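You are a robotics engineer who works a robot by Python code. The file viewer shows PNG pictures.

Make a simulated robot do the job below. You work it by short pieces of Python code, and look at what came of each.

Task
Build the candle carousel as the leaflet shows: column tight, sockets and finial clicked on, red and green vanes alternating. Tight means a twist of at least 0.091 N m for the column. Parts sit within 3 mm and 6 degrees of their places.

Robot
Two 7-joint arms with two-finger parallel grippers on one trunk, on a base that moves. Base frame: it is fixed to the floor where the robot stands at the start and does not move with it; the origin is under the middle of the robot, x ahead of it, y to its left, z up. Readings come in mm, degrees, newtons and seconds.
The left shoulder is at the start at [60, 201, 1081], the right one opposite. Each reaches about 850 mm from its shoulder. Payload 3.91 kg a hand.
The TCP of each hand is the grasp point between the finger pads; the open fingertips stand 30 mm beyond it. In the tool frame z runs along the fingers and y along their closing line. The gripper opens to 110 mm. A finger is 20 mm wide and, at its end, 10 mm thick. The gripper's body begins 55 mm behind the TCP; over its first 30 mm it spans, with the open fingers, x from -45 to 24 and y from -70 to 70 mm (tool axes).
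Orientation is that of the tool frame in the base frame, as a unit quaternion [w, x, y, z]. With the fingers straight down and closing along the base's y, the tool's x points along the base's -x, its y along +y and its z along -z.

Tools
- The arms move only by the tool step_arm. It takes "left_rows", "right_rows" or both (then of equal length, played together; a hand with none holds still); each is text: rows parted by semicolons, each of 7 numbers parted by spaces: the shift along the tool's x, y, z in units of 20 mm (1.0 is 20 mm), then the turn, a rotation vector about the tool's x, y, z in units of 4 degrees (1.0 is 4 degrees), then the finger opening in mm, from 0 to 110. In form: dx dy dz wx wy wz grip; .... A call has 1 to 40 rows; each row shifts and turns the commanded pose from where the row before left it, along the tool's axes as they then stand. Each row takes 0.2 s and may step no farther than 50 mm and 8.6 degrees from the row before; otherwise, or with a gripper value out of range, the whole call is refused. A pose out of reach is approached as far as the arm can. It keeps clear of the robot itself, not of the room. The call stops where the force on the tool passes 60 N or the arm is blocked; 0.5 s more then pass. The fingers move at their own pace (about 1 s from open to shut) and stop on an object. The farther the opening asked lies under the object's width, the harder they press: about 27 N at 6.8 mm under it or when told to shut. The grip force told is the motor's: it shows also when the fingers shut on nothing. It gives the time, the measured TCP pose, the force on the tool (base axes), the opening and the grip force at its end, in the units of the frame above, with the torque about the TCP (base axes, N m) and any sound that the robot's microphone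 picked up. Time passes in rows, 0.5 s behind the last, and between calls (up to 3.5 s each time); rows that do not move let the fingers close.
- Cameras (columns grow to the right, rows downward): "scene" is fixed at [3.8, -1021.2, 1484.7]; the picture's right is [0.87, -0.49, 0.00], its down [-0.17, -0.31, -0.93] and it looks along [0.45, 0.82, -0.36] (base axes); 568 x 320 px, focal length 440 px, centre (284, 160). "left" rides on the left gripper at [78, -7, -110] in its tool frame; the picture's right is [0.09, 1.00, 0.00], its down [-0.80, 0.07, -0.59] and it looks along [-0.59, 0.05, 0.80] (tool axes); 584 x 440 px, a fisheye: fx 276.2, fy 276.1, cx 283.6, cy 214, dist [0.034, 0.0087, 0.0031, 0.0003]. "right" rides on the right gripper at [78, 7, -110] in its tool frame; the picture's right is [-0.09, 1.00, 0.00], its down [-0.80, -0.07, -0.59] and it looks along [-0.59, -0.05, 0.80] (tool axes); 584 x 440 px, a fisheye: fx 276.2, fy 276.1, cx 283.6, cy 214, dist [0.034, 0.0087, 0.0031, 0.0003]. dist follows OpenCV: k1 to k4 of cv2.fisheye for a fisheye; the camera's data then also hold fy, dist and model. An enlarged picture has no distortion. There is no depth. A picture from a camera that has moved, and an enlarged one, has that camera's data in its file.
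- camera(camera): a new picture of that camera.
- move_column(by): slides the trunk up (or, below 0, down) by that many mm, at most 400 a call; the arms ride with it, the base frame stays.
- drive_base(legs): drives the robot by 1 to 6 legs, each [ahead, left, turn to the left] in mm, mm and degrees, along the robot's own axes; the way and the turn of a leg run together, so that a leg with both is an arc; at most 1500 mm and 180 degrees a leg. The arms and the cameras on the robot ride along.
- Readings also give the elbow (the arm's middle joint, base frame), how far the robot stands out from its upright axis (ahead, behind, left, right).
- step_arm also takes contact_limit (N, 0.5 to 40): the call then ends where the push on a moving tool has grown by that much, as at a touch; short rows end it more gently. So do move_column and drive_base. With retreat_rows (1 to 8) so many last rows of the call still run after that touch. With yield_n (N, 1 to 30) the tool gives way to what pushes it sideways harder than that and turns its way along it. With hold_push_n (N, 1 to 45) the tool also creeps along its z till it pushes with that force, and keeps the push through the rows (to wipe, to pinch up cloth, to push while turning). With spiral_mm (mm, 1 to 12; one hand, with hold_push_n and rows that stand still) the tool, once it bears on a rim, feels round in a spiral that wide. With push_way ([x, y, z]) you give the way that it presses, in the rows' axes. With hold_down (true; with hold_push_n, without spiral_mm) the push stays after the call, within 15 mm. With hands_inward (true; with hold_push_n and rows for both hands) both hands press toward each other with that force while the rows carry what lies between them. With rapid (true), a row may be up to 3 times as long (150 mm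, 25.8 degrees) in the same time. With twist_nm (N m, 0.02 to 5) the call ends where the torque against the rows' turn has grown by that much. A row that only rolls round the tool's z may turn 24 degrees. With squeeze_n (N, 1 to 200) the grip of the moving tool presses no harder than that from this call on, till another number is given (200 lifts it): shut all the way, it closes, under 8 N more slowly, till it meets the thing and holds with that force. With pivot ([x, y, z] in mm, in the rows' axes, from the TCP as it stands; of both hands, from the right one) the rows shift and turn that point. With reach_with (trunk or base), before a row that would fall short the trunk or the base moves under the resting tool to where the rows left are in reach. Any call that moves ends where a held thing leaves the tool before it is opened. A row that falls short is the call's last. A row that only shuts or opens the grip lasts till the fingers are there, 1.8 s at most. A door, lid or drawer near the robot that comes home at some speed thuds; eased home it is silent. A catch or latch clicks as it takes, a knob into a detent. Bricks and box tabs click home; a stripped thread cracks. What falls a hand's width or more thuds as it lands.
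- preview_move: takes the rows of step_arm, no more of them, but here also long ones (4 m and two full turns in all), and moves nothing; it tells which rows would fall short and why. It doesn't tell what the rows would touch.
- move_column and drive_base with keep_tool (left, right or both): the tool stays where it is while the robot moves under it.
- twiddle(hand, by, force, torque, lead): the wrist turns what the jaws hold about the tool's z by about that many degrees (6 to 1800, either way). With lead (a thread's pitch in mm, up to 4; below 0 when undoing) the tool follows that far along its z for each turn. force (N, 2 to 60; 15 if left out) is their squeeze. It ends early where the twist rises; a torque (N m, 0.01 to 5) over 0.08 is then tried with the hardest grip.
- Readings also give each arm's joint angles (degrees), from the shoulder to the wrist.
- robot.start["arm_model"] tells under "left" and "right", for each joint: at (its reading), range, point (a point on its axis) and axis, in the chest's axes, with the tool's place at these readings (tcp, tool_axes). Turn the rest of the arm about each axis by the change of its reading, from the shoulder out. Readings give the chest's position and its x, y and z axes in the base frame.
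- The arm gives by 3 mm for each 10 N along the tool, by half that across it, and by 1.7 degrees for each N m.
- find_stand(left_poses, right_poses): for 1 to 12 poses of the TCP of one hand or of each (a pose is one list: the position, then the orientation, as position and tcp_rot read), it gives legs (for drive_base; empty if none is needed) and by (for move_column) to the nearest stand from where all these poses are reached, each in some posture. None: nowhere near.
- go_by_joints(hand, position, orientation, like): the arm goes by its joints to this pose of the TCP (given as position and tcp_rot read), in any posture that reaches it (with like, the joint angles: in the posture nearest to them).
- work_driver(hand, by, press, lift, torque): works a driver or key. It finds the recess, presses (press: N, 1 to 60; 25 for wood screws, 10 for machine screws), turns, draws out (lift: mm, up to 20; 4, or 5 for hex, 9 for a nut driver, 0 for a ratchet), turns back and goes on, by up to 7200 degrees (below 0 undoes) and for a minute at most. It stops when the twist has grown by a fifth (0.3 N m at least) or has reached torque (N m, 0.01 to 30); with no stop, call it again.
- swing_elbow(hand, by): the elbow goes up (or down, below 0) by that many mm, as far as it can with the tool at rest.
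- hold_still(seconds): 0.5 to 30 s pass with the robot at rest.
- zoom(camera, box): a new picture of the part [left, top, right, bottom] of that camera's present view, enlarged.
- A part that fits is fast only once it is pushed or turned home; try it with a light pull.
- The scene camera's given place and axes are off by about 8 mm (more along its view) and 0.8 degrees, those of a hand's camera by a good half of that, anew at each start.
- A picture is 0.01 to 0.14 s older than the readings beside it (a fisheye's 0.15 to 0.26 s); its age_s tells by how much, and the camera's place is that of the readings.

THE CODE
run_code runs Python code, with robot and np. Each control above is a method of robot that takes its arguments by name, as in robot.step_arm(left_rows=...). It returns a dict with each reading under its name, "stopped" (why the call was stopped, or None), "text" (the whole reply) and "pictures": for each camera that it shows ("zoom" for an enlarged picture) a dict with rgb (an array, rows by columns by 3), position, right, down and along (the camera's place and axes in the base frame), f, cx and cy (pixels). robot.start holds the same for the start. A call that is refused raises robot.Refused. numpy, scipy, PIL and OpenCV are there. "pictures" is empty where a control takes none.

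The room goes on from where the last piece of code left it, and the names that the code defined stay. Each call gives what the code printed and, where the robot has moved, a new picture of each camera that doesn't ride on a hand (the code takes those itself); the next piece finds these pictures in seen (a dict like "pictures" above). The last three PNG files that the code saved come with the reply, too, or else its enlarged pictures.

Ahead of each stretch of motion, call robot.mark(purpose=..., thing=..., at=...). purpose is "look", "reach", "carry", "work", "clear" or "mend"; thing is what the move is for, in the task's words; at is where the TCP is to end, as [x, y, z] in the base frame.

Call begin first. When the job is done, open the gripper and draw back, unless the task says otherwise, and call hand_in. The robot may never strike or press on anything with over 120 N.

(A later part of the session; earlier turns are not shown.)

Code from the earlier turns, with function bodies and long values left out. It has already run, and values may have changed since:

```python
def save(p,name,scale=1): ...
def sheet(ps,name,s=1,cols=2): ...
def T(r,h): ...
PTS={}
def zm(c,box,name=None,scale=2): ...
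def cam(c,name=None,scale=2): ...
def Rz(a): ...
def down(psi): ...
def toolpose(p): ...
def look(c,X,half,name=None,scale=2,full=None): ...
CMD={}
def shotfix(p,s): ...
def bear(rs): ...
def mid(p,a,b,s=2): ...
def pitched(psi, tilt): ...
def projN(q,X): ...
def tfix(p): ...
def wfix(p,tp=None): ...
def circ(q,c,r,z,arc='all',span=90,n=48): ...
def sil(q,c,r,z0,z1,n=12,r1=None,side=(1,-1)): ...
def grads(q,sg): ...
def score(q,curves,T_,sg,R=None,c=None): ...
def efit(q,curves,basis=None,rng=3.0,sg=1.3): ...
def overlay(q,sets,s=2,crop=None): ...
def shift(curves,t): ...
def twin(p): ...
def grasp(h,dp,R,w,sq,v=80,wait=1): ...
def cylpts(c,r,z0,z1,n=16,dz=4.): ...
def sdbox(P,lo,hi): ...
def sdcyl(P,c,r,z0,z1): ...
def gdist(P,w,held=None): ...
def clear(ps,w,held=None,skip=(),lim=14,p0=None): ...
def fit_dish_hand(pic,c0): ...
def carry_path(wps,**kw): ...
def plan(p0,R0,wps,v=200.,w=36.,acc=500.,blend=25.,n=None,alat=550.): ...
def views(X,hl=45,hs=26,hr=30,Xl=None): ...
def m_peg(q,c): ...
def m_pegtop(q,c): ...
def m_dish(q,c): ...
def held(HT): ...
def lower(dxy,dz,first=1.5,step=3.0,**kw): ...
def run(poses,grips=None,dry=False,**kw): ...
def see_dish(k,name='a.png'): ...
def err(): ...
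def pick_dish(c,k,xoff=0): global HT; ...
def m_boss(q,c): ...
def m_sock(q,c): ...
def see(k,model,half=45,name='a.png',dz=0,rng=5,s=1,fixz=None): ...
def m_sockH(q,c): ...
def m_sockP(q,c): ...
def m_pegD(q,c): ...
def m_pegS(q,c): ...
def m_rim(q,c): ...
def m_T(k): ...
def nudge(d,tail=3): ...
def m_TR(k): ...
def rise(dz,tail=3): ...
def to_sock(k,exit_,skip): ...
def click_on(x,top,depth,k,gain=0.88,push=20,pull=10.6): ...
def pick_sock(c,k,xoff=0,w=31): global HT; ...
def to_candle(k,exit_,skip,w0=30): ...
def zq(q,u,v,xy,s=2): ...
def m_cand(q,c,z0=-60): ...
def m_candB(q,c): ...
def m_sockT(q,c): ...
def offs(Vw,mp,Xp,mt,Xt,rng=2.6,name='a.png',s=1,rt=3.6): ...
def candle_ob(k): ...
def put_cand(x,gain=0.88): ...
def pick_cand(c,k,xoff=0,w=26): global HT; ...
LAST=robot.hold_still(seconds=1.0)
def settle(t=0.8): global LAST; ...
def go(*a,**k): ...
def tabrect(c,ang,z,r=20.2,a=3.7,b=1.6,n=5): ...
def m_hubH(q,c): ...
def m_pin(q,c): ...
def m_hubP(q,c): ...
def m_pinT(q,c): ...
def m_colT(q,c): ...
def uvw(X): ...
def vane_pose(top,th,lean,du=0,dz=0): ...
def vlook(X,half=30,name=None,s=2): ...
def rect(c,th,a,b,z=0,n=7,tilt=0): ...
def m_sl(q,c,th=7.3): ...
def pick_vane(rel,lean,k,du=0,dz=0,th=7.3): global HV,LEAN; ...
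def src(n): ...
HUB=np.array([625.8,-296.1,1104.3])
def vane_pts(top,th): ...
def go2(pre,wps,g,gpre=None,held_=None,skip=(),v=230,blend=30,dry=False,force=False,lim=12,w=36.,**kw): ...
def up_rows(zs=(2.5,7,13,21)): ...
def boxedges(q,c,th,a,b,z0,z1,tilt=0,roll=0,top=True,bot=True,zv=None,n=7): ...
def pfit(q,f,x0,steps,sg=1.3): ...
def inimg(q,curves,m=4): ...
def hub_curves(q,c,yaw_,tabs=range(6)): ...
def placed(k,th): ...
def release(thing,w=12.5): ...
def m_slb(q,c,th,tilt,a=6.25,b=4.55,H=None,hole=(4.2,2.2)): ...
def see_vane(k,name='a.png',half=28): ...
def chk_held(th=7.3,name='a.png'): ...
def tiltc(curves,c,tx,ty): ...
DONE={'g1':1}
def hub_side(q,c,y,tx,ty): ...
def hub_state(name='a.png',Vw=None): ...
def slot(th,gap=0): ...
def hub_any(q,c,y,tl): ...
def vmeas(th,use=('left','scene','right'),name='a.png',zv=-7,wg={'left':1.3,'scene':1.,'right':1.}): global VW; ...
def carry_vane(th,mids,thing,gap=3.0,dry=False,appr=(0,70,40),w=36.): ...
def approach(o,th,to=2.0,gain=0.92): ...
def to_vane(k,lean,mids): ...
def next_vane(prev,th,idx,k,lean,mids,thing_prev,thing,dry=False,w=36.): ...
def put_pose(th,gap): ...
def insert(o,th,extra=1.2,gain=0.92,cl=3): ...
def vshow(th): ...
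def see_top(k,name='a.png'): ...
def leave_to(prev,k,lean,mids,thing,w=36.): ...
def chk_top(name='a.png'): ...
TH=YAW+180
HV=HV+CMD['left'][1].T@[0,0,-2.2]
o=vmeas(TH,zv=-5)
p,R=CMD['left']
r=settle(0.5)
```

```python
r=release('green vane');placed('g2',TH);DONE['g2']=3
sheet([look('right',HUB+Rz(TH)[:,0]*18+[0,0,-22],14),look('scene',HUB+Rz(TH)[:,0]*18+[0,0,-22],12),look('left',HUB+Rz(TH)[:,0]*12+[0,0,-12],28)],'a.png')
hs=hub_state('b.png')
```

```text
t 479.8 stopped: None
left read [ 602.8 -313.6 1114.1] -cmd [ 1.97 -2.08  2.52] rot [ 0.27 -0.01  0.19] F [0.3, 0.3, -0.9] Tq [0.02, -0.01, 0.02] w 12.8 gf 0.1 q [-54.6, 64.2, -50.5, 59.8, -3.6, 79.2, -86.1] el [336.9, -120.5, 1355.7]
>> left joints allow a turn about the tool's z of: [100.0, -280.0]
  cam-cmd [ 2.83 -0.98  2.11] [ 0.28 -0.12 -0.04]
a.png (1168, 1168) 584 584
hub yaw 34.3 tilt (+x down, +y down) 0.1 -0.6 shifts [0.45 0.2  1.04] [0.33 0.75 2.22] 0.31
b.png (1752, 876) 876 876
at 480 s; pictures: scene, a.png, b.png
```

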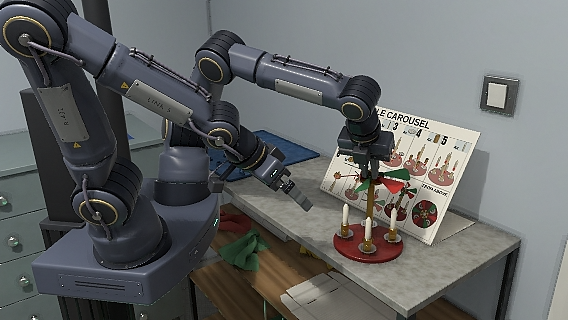

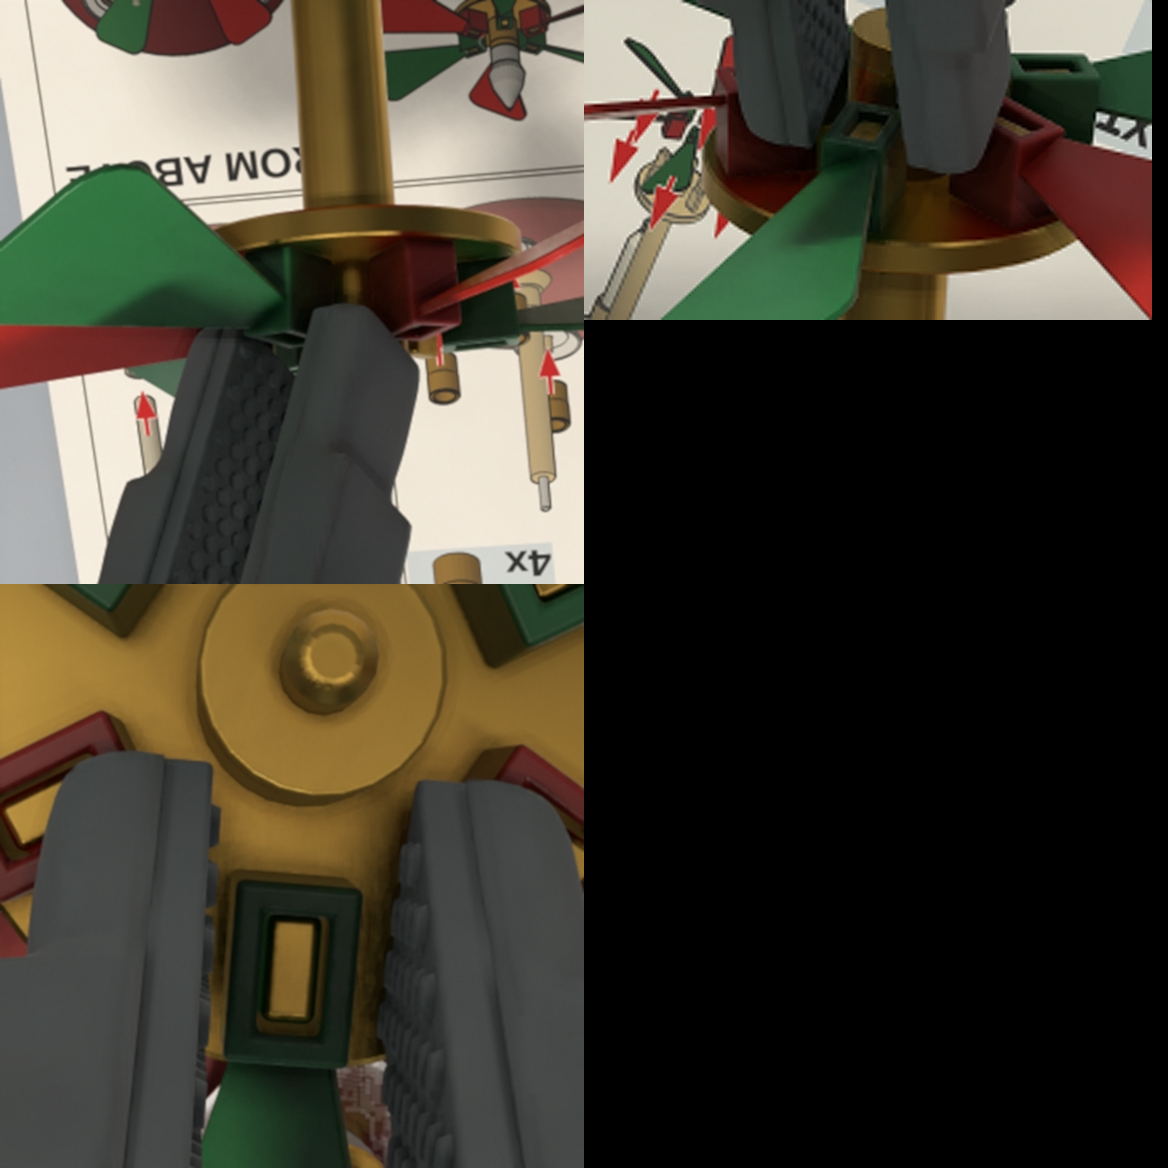

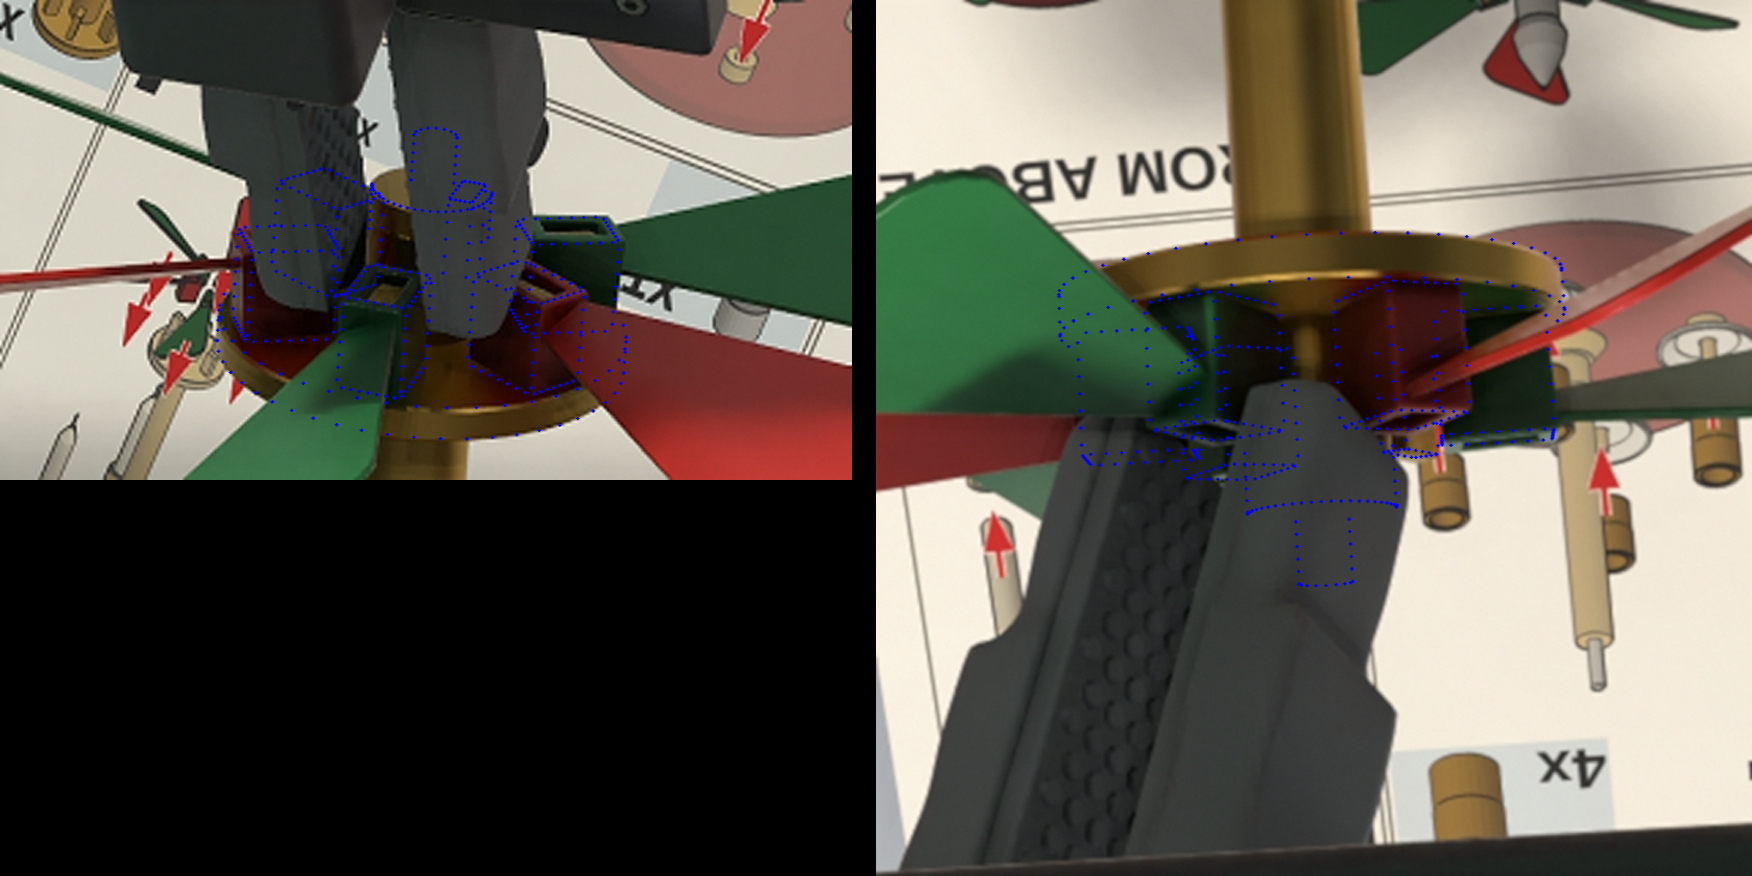

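```python
BIAS=np.array([0.3,-0.8,0.3]);E0=np.array([0.3,0.2,3.2])
mids=[(np.array([575,-50,1165.]),pitched(80,-28)),(np.array([585,430,1055.]),pitched(170,-29))]
pre,wps,pg=to_vane('r2',-30,mids);ps=pre+plan(*pre[-1],wps,v=230,blend=30,w=36)
res=clear(ps,12.8,skip=('rotor','column','v_g2','r2'));run({'left':ps},{'left':18},dry=True)
if len(ps)<=40 and all(v[0]>3 or v[1]<2 for v in res.values()):
    r=leave_to('g2','r2',-30,mids,'red vane')
    if r: X=see_top('r2');hs=hub_state('b.png')
```

```text
clearance (30 rows): {('v_g1', 'tip'): (10.8, 0), ('v_g3', 'tip'): (10.7, 0), ('v_r3', 'tip'): (1.3, 0), ('v_r1', 'tip'): (1.1, 0)}
30 rows: every row is in reach
clearance (30 rows): {('v_g1', 'tip'): (10.8, 0), ('v_g3', 'tip'): (10.7, 0), ('v_r3', 'tip'): (1.3, 0), ('v_r1', 'tip'): (1.1, 0), ('r2', 'tip'): (3.6, 28)}
t 486.7 stopped: None
left read [589.2 537.2 959.2] -cmd [-0.58 -1.58  4.92] rot [0.17 0.09 0.01] F [0.2, -0.4, 0.2] Tq [0.0, 0.04, -0.01] w 18.6 gf 0.1 q [59.9, 51.6, -59.1, 60.3, 22.0, 83.4, -57.2] el [596.4, 279.4, 1251.3]
>> left joints allow a turn about the tool's z of: [130.0, -250.0]
  cam-cmd [-1.67  0.8   3.  ] [ 0.28  0.03 -0.04]
settled [589.3, 537.3, 959.1] err [-0.99 -0.3   3.91]
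-4 0.587 [-0.1  -0.07  7.75]
-2 0.594 [ 0.04 -0.04  7.8 ]
0 0.609 [-0.04  0.3   7.13]
2 0.587 [-0.05  0.24  7.7 ]
4 0.549 [-0.16  0.25  7.63]
rel [-10.49  -0.46 -35.19] world [578.29 538.02 923.  ] yaw 7.131094522749548
a.png (876, 876)
hub yaw 34.0 tilt (+x down, +y down) -0.2 -0.8 shifts [0.38 0.31 1.13] [ 0.2  -0.23  1.18] 0.46
b.png (1752, 876) 876 876
at 488 s; pictures: scene, a.png, b.png
```

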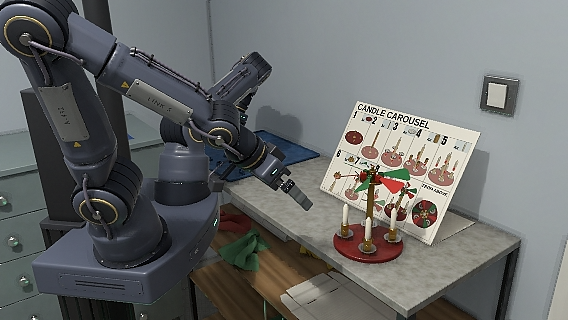

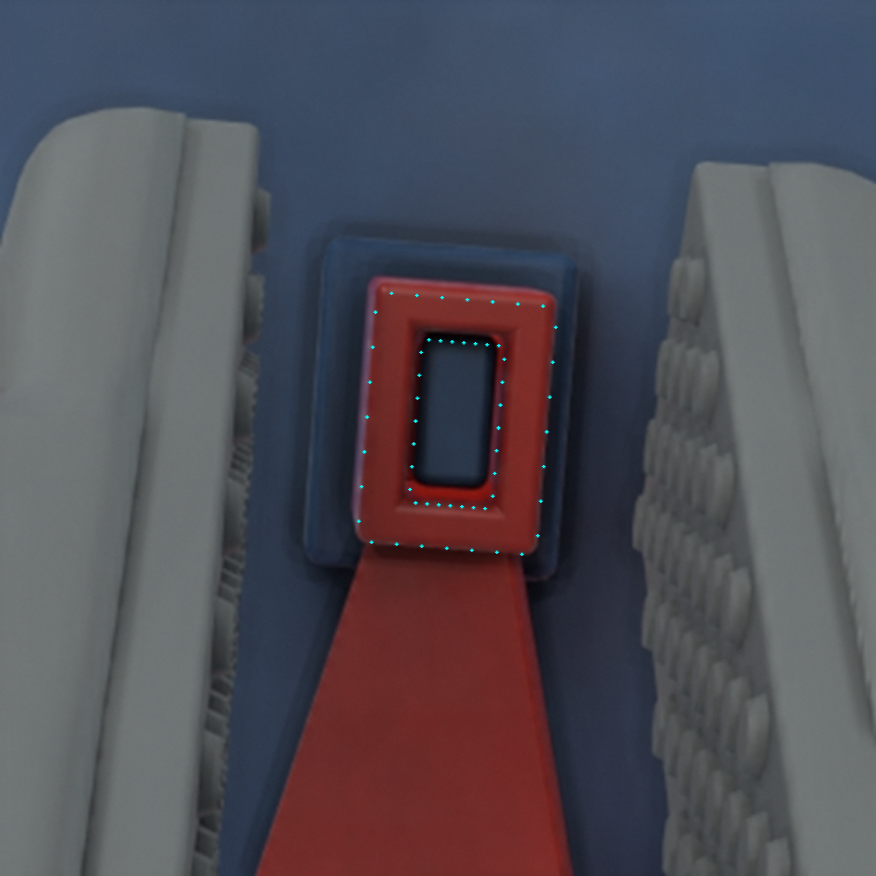

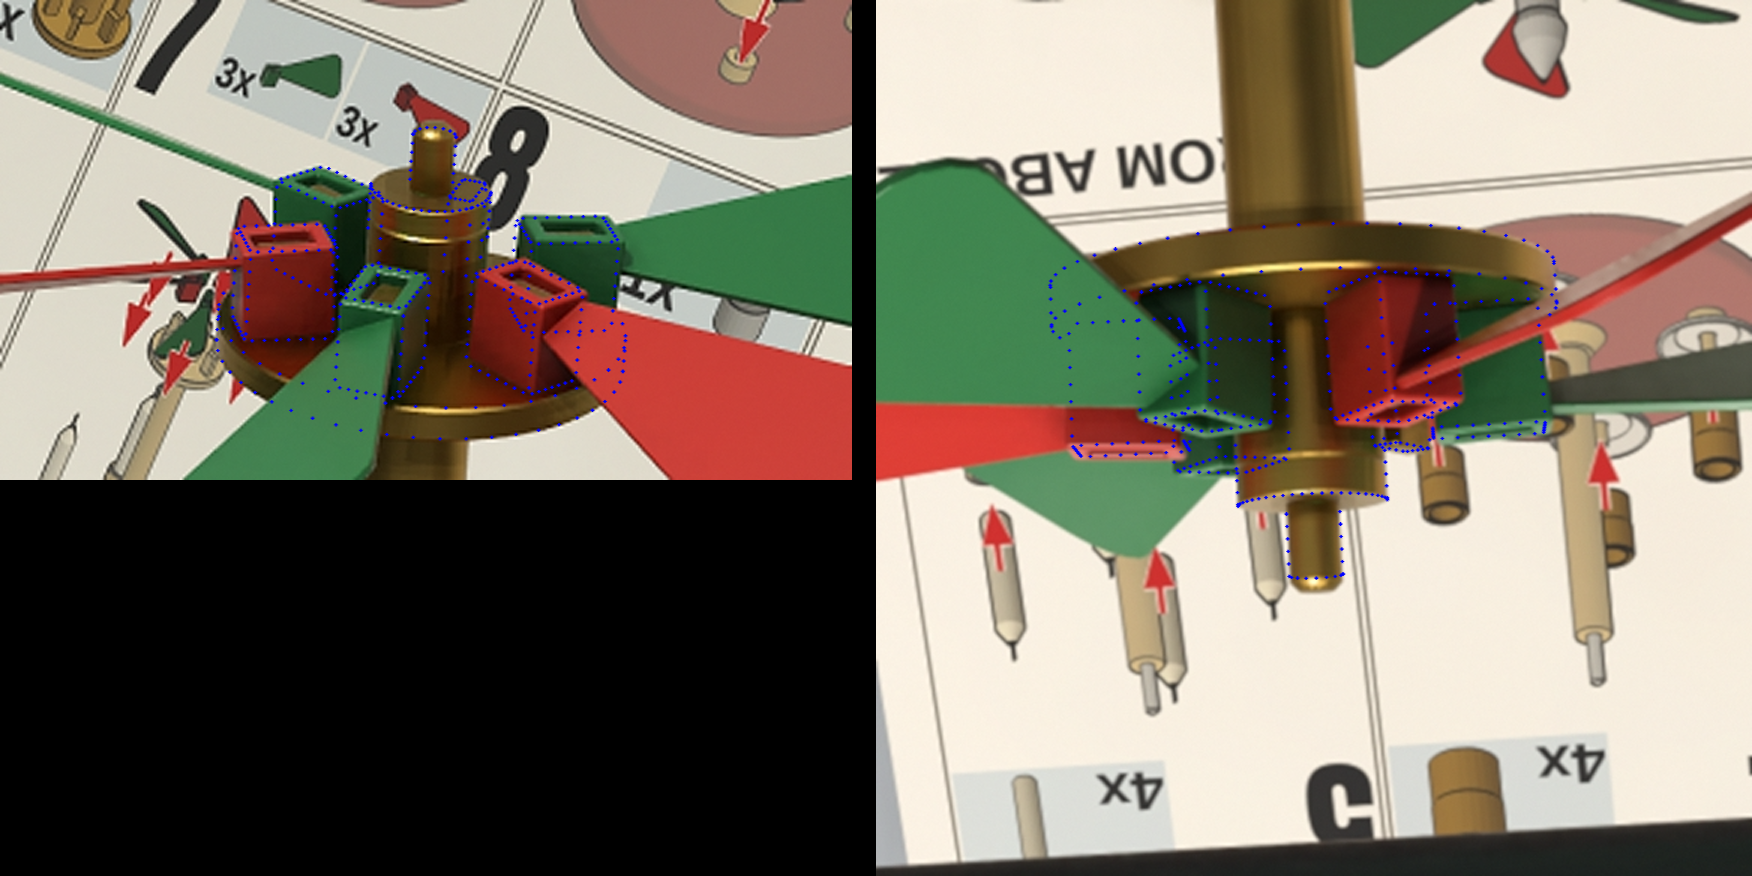

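```python
YAW=hs[0];TILT=hs[1:].copy()
z0=(toolpose(cam('left'))[0][2]+LAST['left_position'][2])/2
r=pick_vane(np.array([-10.55,-0.55,-35.2]),-30,'r2',du=0.4);dH=chk_top();HV=HV+dH
z1=(toolpose(cam('left'))[0][2]+LAST['left_position'][2])/2;print('sank',z0-z1)
TH=YAW;PRE=np.array([0.8,0.8,-1.5]);DROOP=2.7
mids=[(np.array([590,400,1080.]),pitched(192,-29))]
carry_vane(TH,mids,'red vane',appr=(-5,80,50),dry=True,gap=3.5)
```

```text
move [ 0.75  0.9  -9.72]
t 489.4 stopped: None
left read [589.9 538.  946.9] -cmd [-0.62 -1.68  2.34] rot [-0.07 -0.04 -0.04] F [0.7, 0.1, -0.2] Tq [0.01, -0.02, 0.01] w 8.9 gf 18.4 q [60.4, 52.6, -58.4, 60.0, 22.4, 82.7, -57.0] el [595.9, 276.3, 1241.7]
>> left joints allow a turn about the tool's z of: [130.0, -250.0]
  cam-cmd [-0.37 -0.99  2.51] [ 0.04 -0.11 -0.25]
held [ 0.05 -0.15  7.53] tool [-0.03 -0.16 -0.02] 0.57
a.png (876, 876)
sank 11.204223428312844
clearance (27 rows): {('rotor', 'tip'): (6.8, 25), ('v_g1', 'tip'): (13.5, 25), ('v_g3', 'tip'): (13.9, 25)}
NOT MOVED {} 27
27 rows: every row is in reach
at 490 s; pictures: scene, a.png
```

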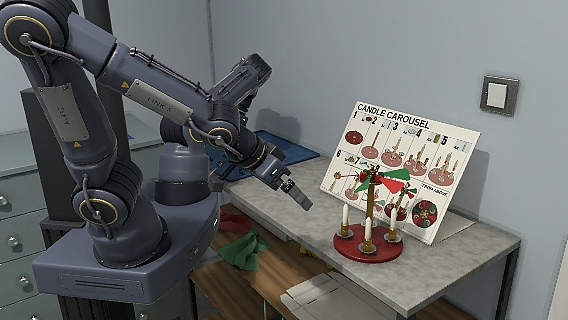

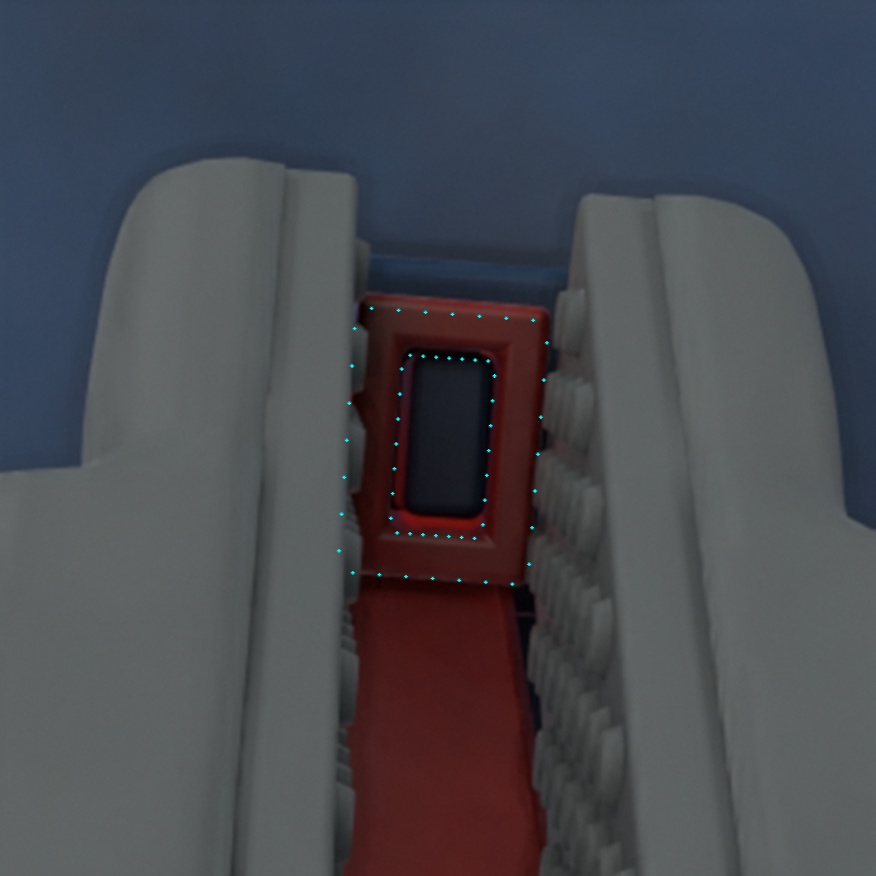

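```python
HV=HV+CMD['left'][1].T@[0,0,0.7]
r=carry_vane(TH,mids,'red vane',appr=(-5,80,50),gap=3.5)
if r: o=vmeas(TH,zv=-7)
```

```text
clearance (27 rows): {('rotor', 'tip'): (6.6, 25), ('v_g1', 'tip'): (12.9, 25), ('v_g3', 'tip'): (13.3, 25), ('column', 'tip'): (16.0, 25)}
t 496.3 stopped: None
left read [ 653.6 -279.  1131.9] -cmd [ 1.88 -0.86  3.6 ] rot [-0.2   0.07 -0.19] F [1.4, 0.3, -1.4] Tq [-0.02, 0.02, -0.01] w 8.9 gf 18.2 q [-34.0, 61.9, -69.0, 54.8, 59.3, 100.1, 58.2] el [443.5, -102.0, 1340.2]
>> left joints allow a turn about the tool's z of: [240.0, -110.0]
  cam-cmd [ 2.4  -0.26  1.86] [-0.12 -0.09 -0.27]
settled [653.6, -279.0, 1131.9] err [ 2.15 -0.56  2.78]
left hub [ 2.46  0.56 -0.35 34.61] 0.47
   sleeve [0.12 0.05 0.  ] 0.61 rel [21.   -0.43  1.03] view [ 0.05  0.05 -1.  ]
scene hub [0.4  0.25 1.06] 0.48
   sleeve [-1.11  1.06  0.14] 0.54 rel [22.5   0.08  1.64] view [ 0.9   0.24 -0.38]
right hub [0.13 1.37 1.07] 0.43
   sleeve [0.12 0.02 0.98] 0.62 rel [22.94 -1.46  2.48] view [ 0.86 -0.5  -0.12]
offset radial, lateral, gap [ 0.69 -0.46  5.81] tab yaw - th 0.0 res [-0.08 -0.1   0.08 -0.1   0.1   0.11]
a.png (1168, 1168) 584 584
at 497 s; pictures: scene, a.png
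```

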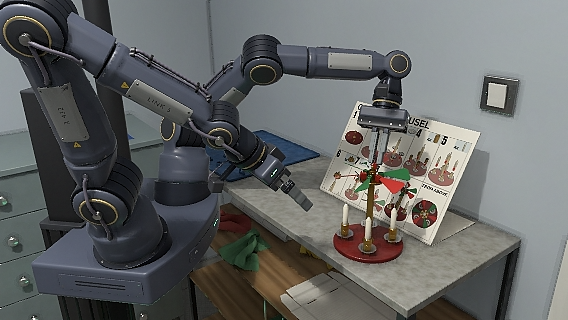

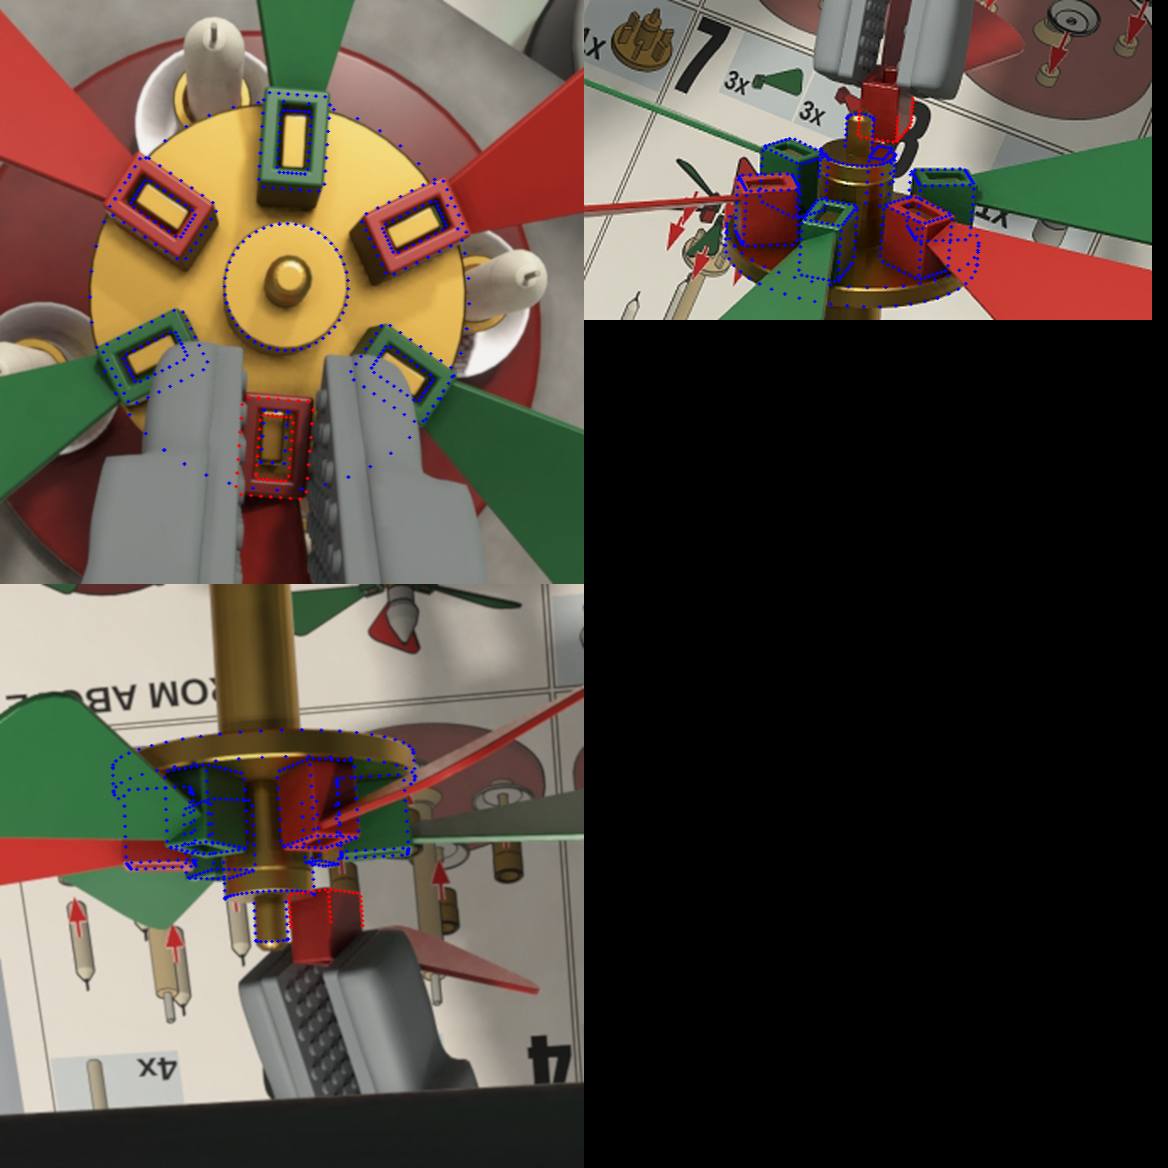

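```python
r=insert(o,TH,extra=1.6);vshow(TH)
```

```text
t 499.6 stopped: stopped in row 8 (left hand): the force on the tool changed by as much as was asked; the commanded pose now lies on the row's line, as far along as the tool got
left read [ 651.4 -278.4 1112.6] -cmd [ 0.44 -0.26  4.5 ] rot [-0.2   0.07 -0.19] F [0.6, -0.3, 1.0] Tq [-0.01, 0.05, 0.0] w 8.9 gf 18.8 q [-34.1, 62.7, -68.1, 57.2, 59.2, 97.7, 56.5] el [445.5, -104.9, 1339.3]
>> left joints allow a turn about the tool's z of: [240.0, -120.0] | stopped in row 8 (left hand): the force on the tool changed by as much as was asked; the commanded pose now lies on the row's line, as far along as the tool got
  cam-cmd [ 0.45 -0.22  2.95] [-0.06  0.06 -0.37]
  resync [ 651.4  -278.38 1111.83]
  cmd kept [ 650.96 -278.14 1109.05]
sank 19.256925515803232 of 20.205813817764614 mean F [-0.02, 0.03, 0.51]
a.png (1168, 1168) 584 584
at 500 s; pictures: scene, a.png
```

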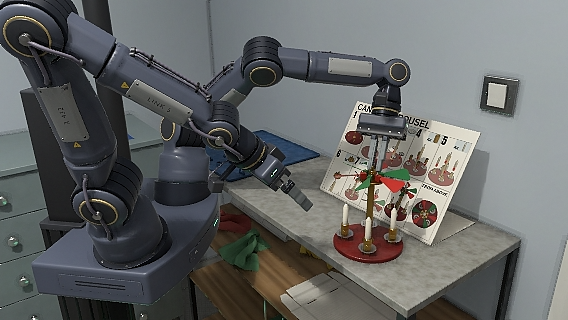

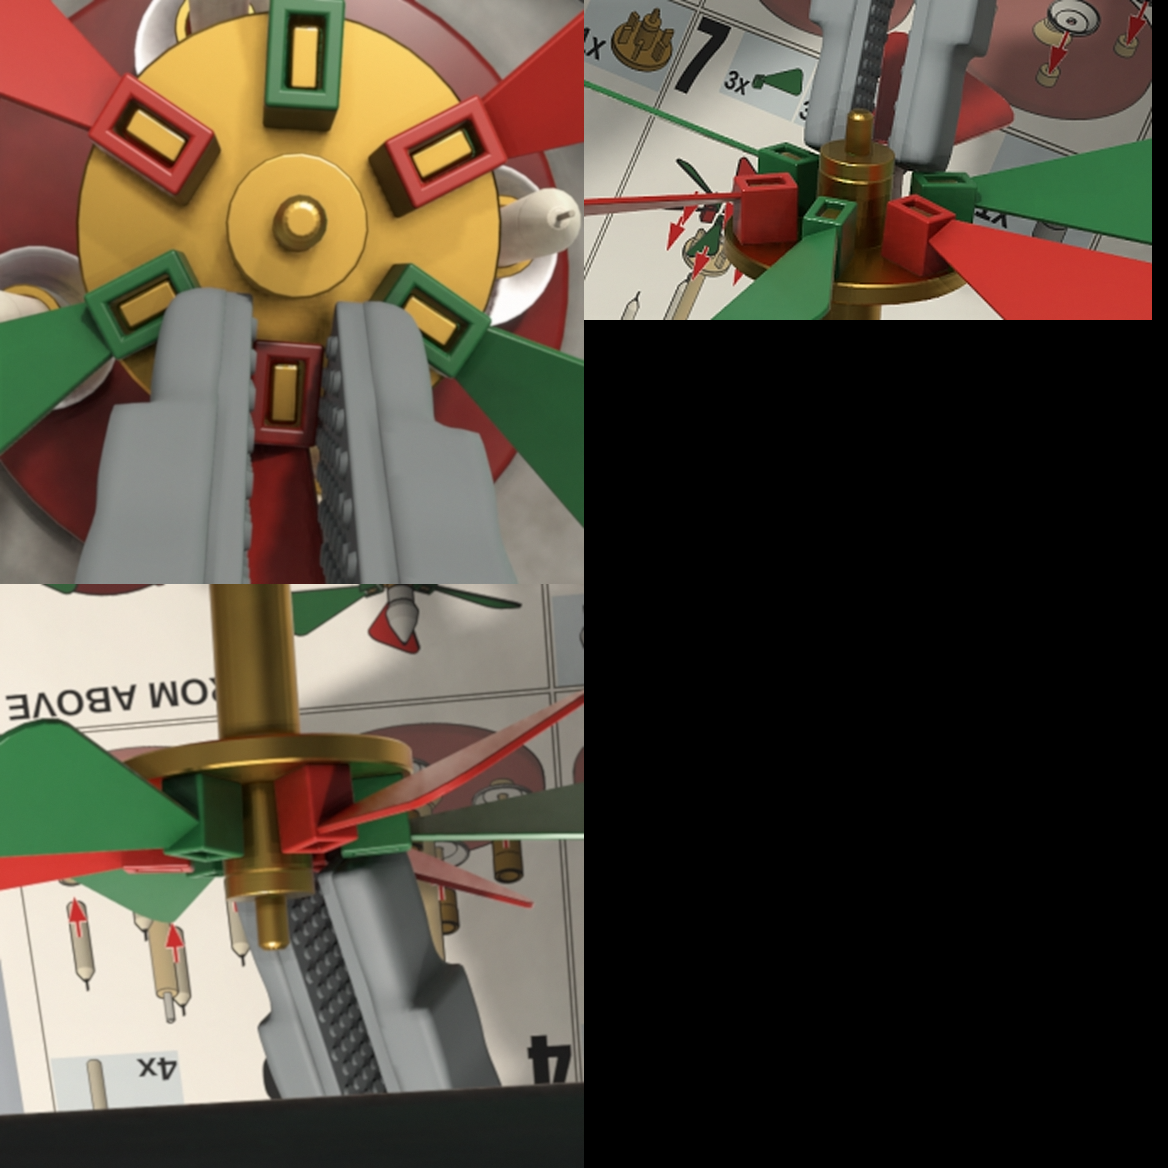

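```python
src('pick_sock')
Rf=down(187.3);pf=np.array([PTS['finial'][0],PTS['finial'][1],963.])-[0,0,3]
p,R=CMD['left']
wps=[(p+[0,0,50],R),(np.array([625,-120,1165.]),pitched(207,-20)),(np.array([600,260,1060.]),pitched(190,-3)),(pf+[0,0,35],Rf),(pf,Rf)]
g=lambda a:12.5 if a[0][1]<-200 else 38
r=release('red vane');placed('r2',TH);DONE['r2']=0
pre=up_rows((3,8,16));ps=pre+plan(*pre[-1],wps,v=230,blend=30)
res=clear(ps,[g(a) for a in ps],skip=('rotor','column','v_r2'));run({'left':ps},{'left':18},dry=True)
if r['left_grip_width']>11.5 and all(v[0]>3 or v[1]<2 for v in res.values()):
    robot.mark(purpose='reach',thing='finial',at=[float(a) for a in pf-[0,0,19]])
    r=go2(pre,wps,g,gpre=[12.5]*3,skip=('rotor','column','v_r2'),force=True)
    hs=hub_state('b.png')
    sheet([look('left',PTS['finial']-[0,0,22],55),look('scene',PTS['finial']-[0,0,22],16)],'a.png',s=1.5)
```

```text
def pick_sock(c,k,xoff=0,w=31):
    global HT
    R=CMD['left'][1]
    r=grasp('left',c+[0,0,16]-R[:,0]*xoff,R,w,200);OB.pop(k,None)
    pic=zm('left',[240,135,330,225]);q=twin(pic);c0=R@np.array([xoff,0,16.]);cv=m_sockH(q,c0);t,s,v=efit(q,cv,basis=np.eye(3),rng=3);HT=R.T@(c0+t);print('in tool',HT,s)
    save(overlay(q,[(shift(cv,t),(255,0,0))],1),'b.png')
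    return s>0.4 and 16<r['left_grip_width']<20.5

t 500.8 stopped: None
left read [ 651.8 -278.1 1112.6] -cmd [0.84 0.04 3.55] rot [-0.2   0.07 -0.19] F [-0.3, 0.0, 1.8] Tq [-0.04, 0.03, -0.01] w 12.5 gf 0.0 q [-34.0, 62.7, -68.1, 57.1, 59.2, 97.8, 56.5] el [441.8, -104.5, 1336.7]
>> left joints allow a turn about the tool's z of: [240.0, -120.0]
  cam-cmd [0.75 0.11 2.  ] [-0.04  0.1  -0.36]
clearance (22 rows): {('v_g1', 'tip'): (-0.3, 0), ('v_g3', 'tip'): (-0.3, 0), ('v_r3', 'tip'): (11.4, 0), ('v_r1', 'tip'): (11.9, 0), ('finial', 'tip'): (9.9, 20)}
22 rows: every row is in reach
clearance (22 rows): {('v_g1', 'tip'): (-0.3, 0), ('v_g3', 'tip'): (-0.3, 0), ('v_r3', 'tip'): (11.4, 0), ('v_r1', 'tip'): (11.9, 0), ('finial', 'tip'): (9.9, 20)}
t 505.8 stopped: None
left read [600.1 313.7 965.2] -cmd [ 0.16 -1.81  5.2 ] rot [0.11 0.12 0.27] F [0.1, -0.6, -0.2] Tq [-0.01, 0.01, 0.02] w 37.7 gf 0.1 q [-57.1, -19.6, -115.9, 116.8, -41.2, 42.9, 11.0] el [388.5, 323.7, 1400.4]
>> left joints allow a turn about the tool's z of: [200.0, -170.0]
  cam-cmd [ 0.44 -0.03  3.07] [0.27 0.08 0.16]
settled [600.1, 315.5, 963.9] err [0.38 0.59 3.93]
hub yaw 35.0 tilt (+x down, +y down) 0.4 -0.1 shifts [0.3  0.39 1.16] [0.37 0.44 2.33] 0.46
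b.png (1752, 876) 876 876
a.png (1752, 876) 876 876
at 507 s; pictures: scene, b.png, a.png
```

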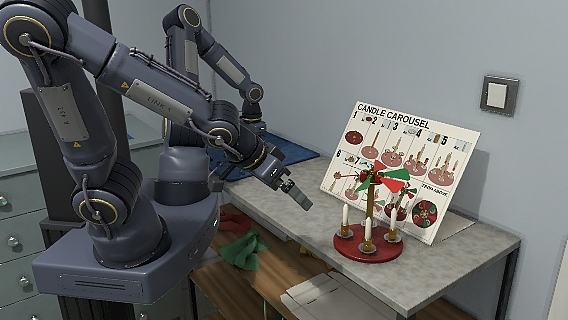

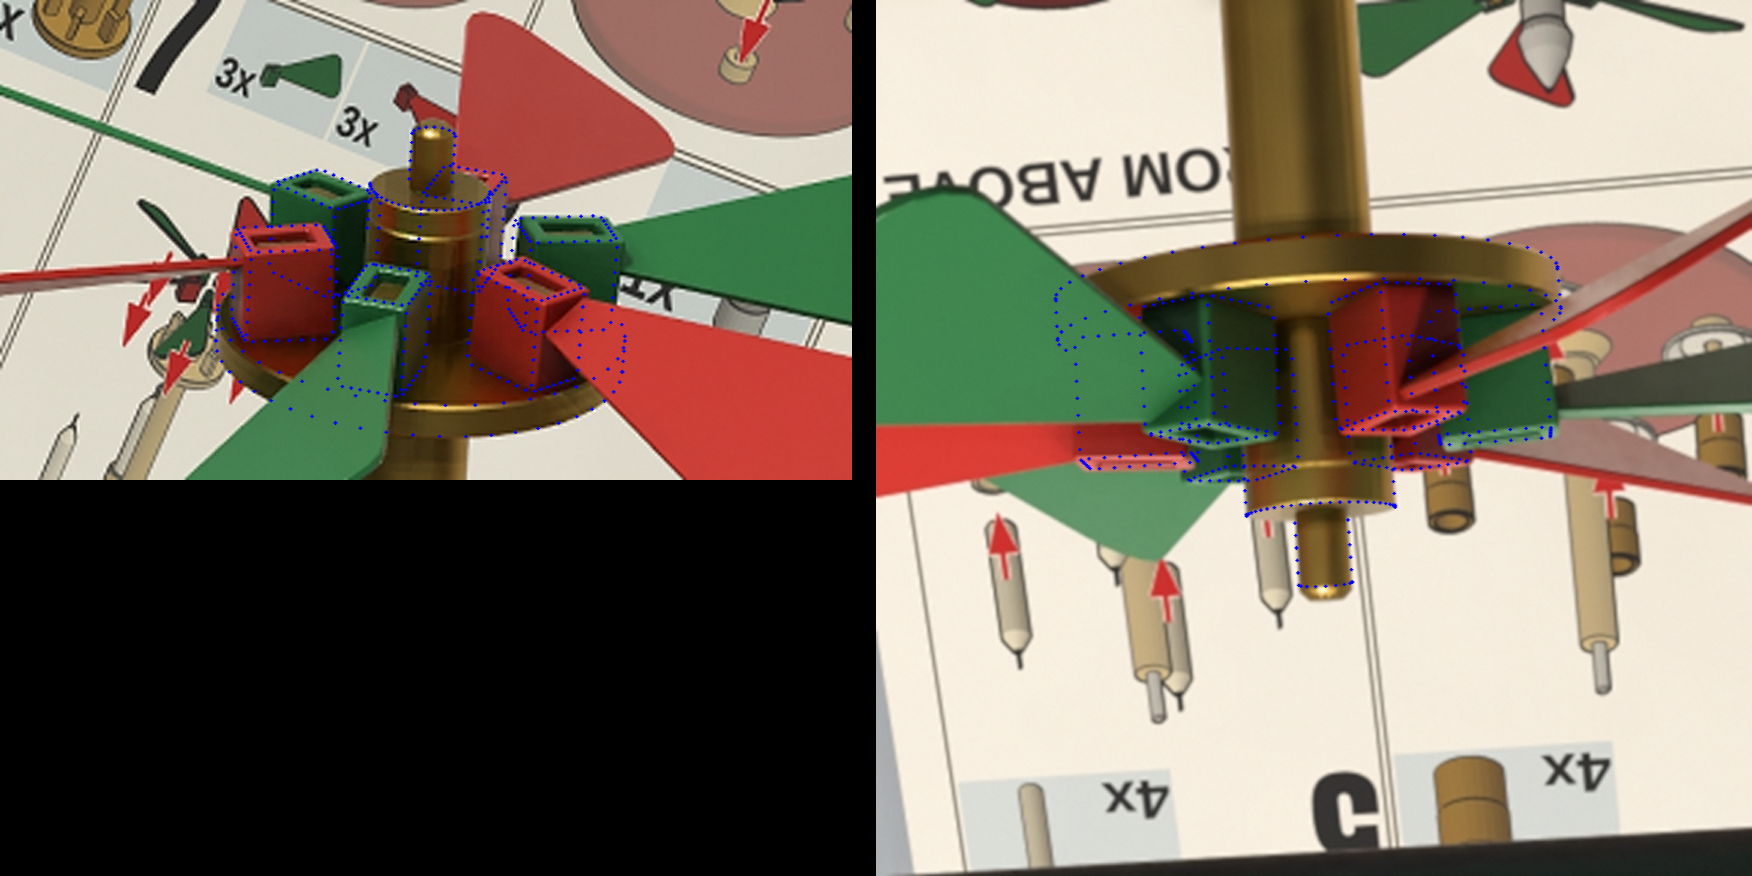

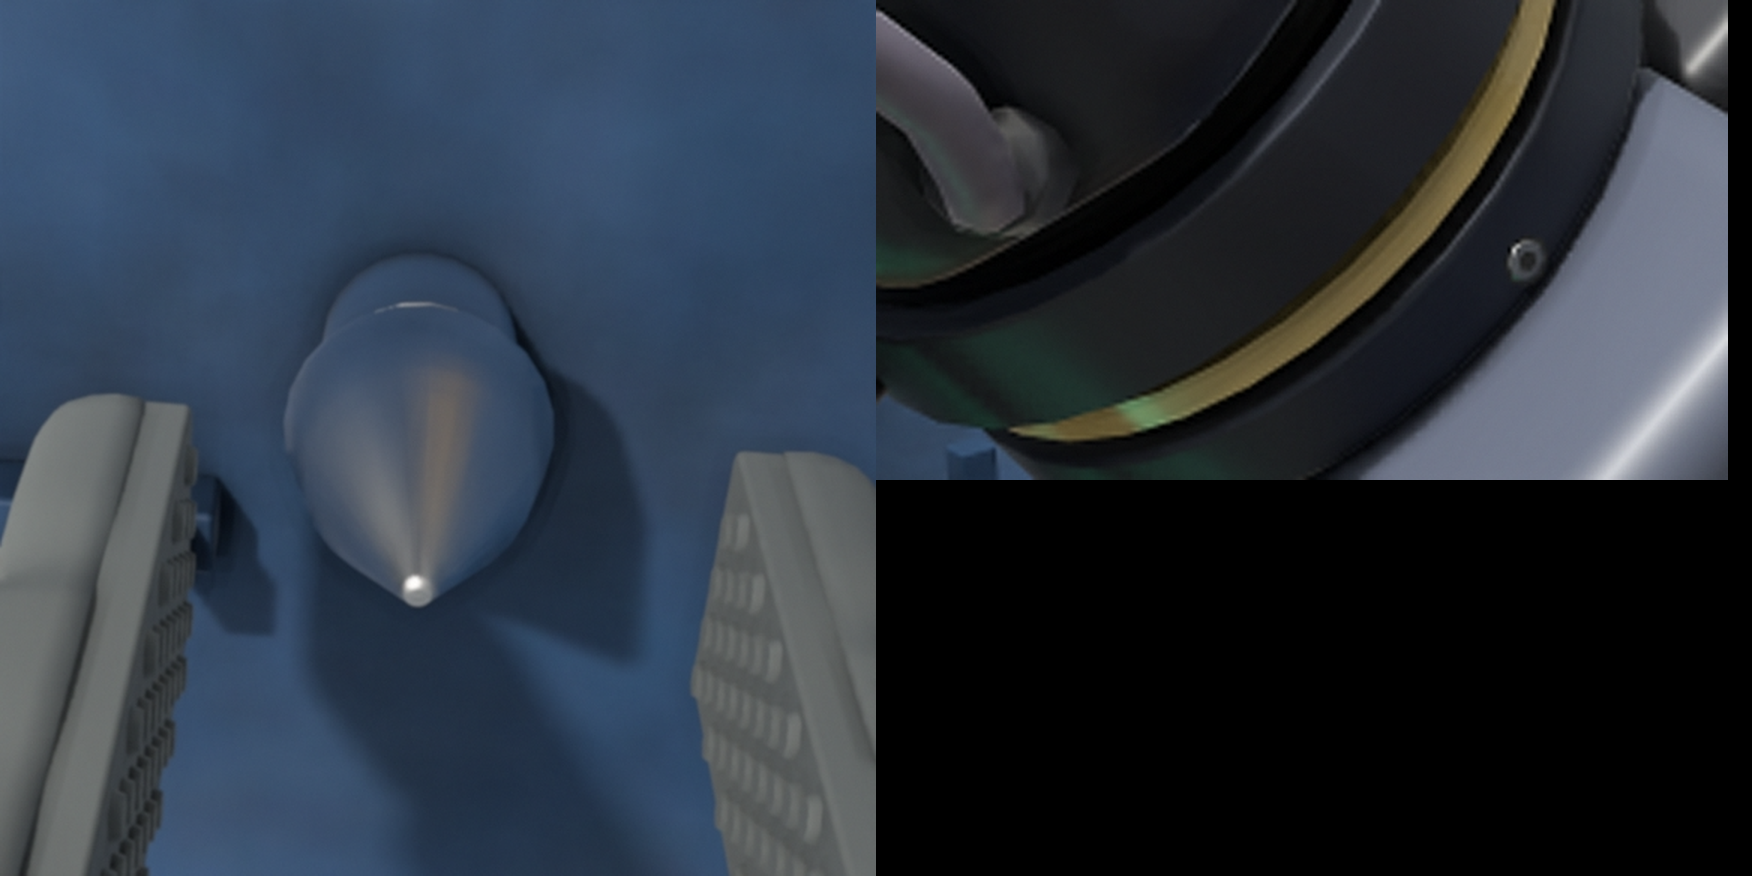

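```python
pic=look('left',PTS['finial']-[0,0,22],36);q=twin(pic);tp=(toolpose(pic)[0]+T(LAST,'left')[0])/2
c0=np.r_[PTS['finial'][:2],899.5]-tp
def m_base(q,c,r): return [circ(q,c,r,0,'near',88)]
def m_wide(q,c,r,z): return [circ(q,c,r,z,(-100,-40)),circ(q,c,r,z,(40,100))]
t,s_,v=efit(q,m_base(q,c0,8)+m_wide(q,c0,10.5,18),basis=np.eye(3)[:2],rng=5)
x,s_=pfit(q,lambda x:m_base(q,c0+[x[0],x[1],0],x[2])+m_wide(q,c0+[x[0],x[1],0],x[3],x[4]),[t[0],t[1],8,10.5,18],[.5,.3,.3,.3,1.5]);print(x,s_)
c=c0+[x[0],x[1],0];print('rel',c,'world',c+tp)
save(overlay(q,[(m_base(q,c,x[2])+m_wide(q,c,x[3],x[4]),(255,0,0)),([np.array([c+[0,0,z] for z in range(30,48,2)])],(0,255,0))],2),'a.png')
z=zm('scene',[352,128,400,155]);z2=look('right',np.array([812,-120,1075.]),40)
sheet([z,z2],'b.png',s=1.4)
```

```text
[-0.24 -2.    8.11 10.65 17.57] 0.4809136104017011
rel [ -0.62  -2.6  -64.43] world [599.7  313.51 899.5 ]
a.png (1168, 1168)
b.png (1634, 817) 817 817
at 507 s; pictures: a.png, b.png
```

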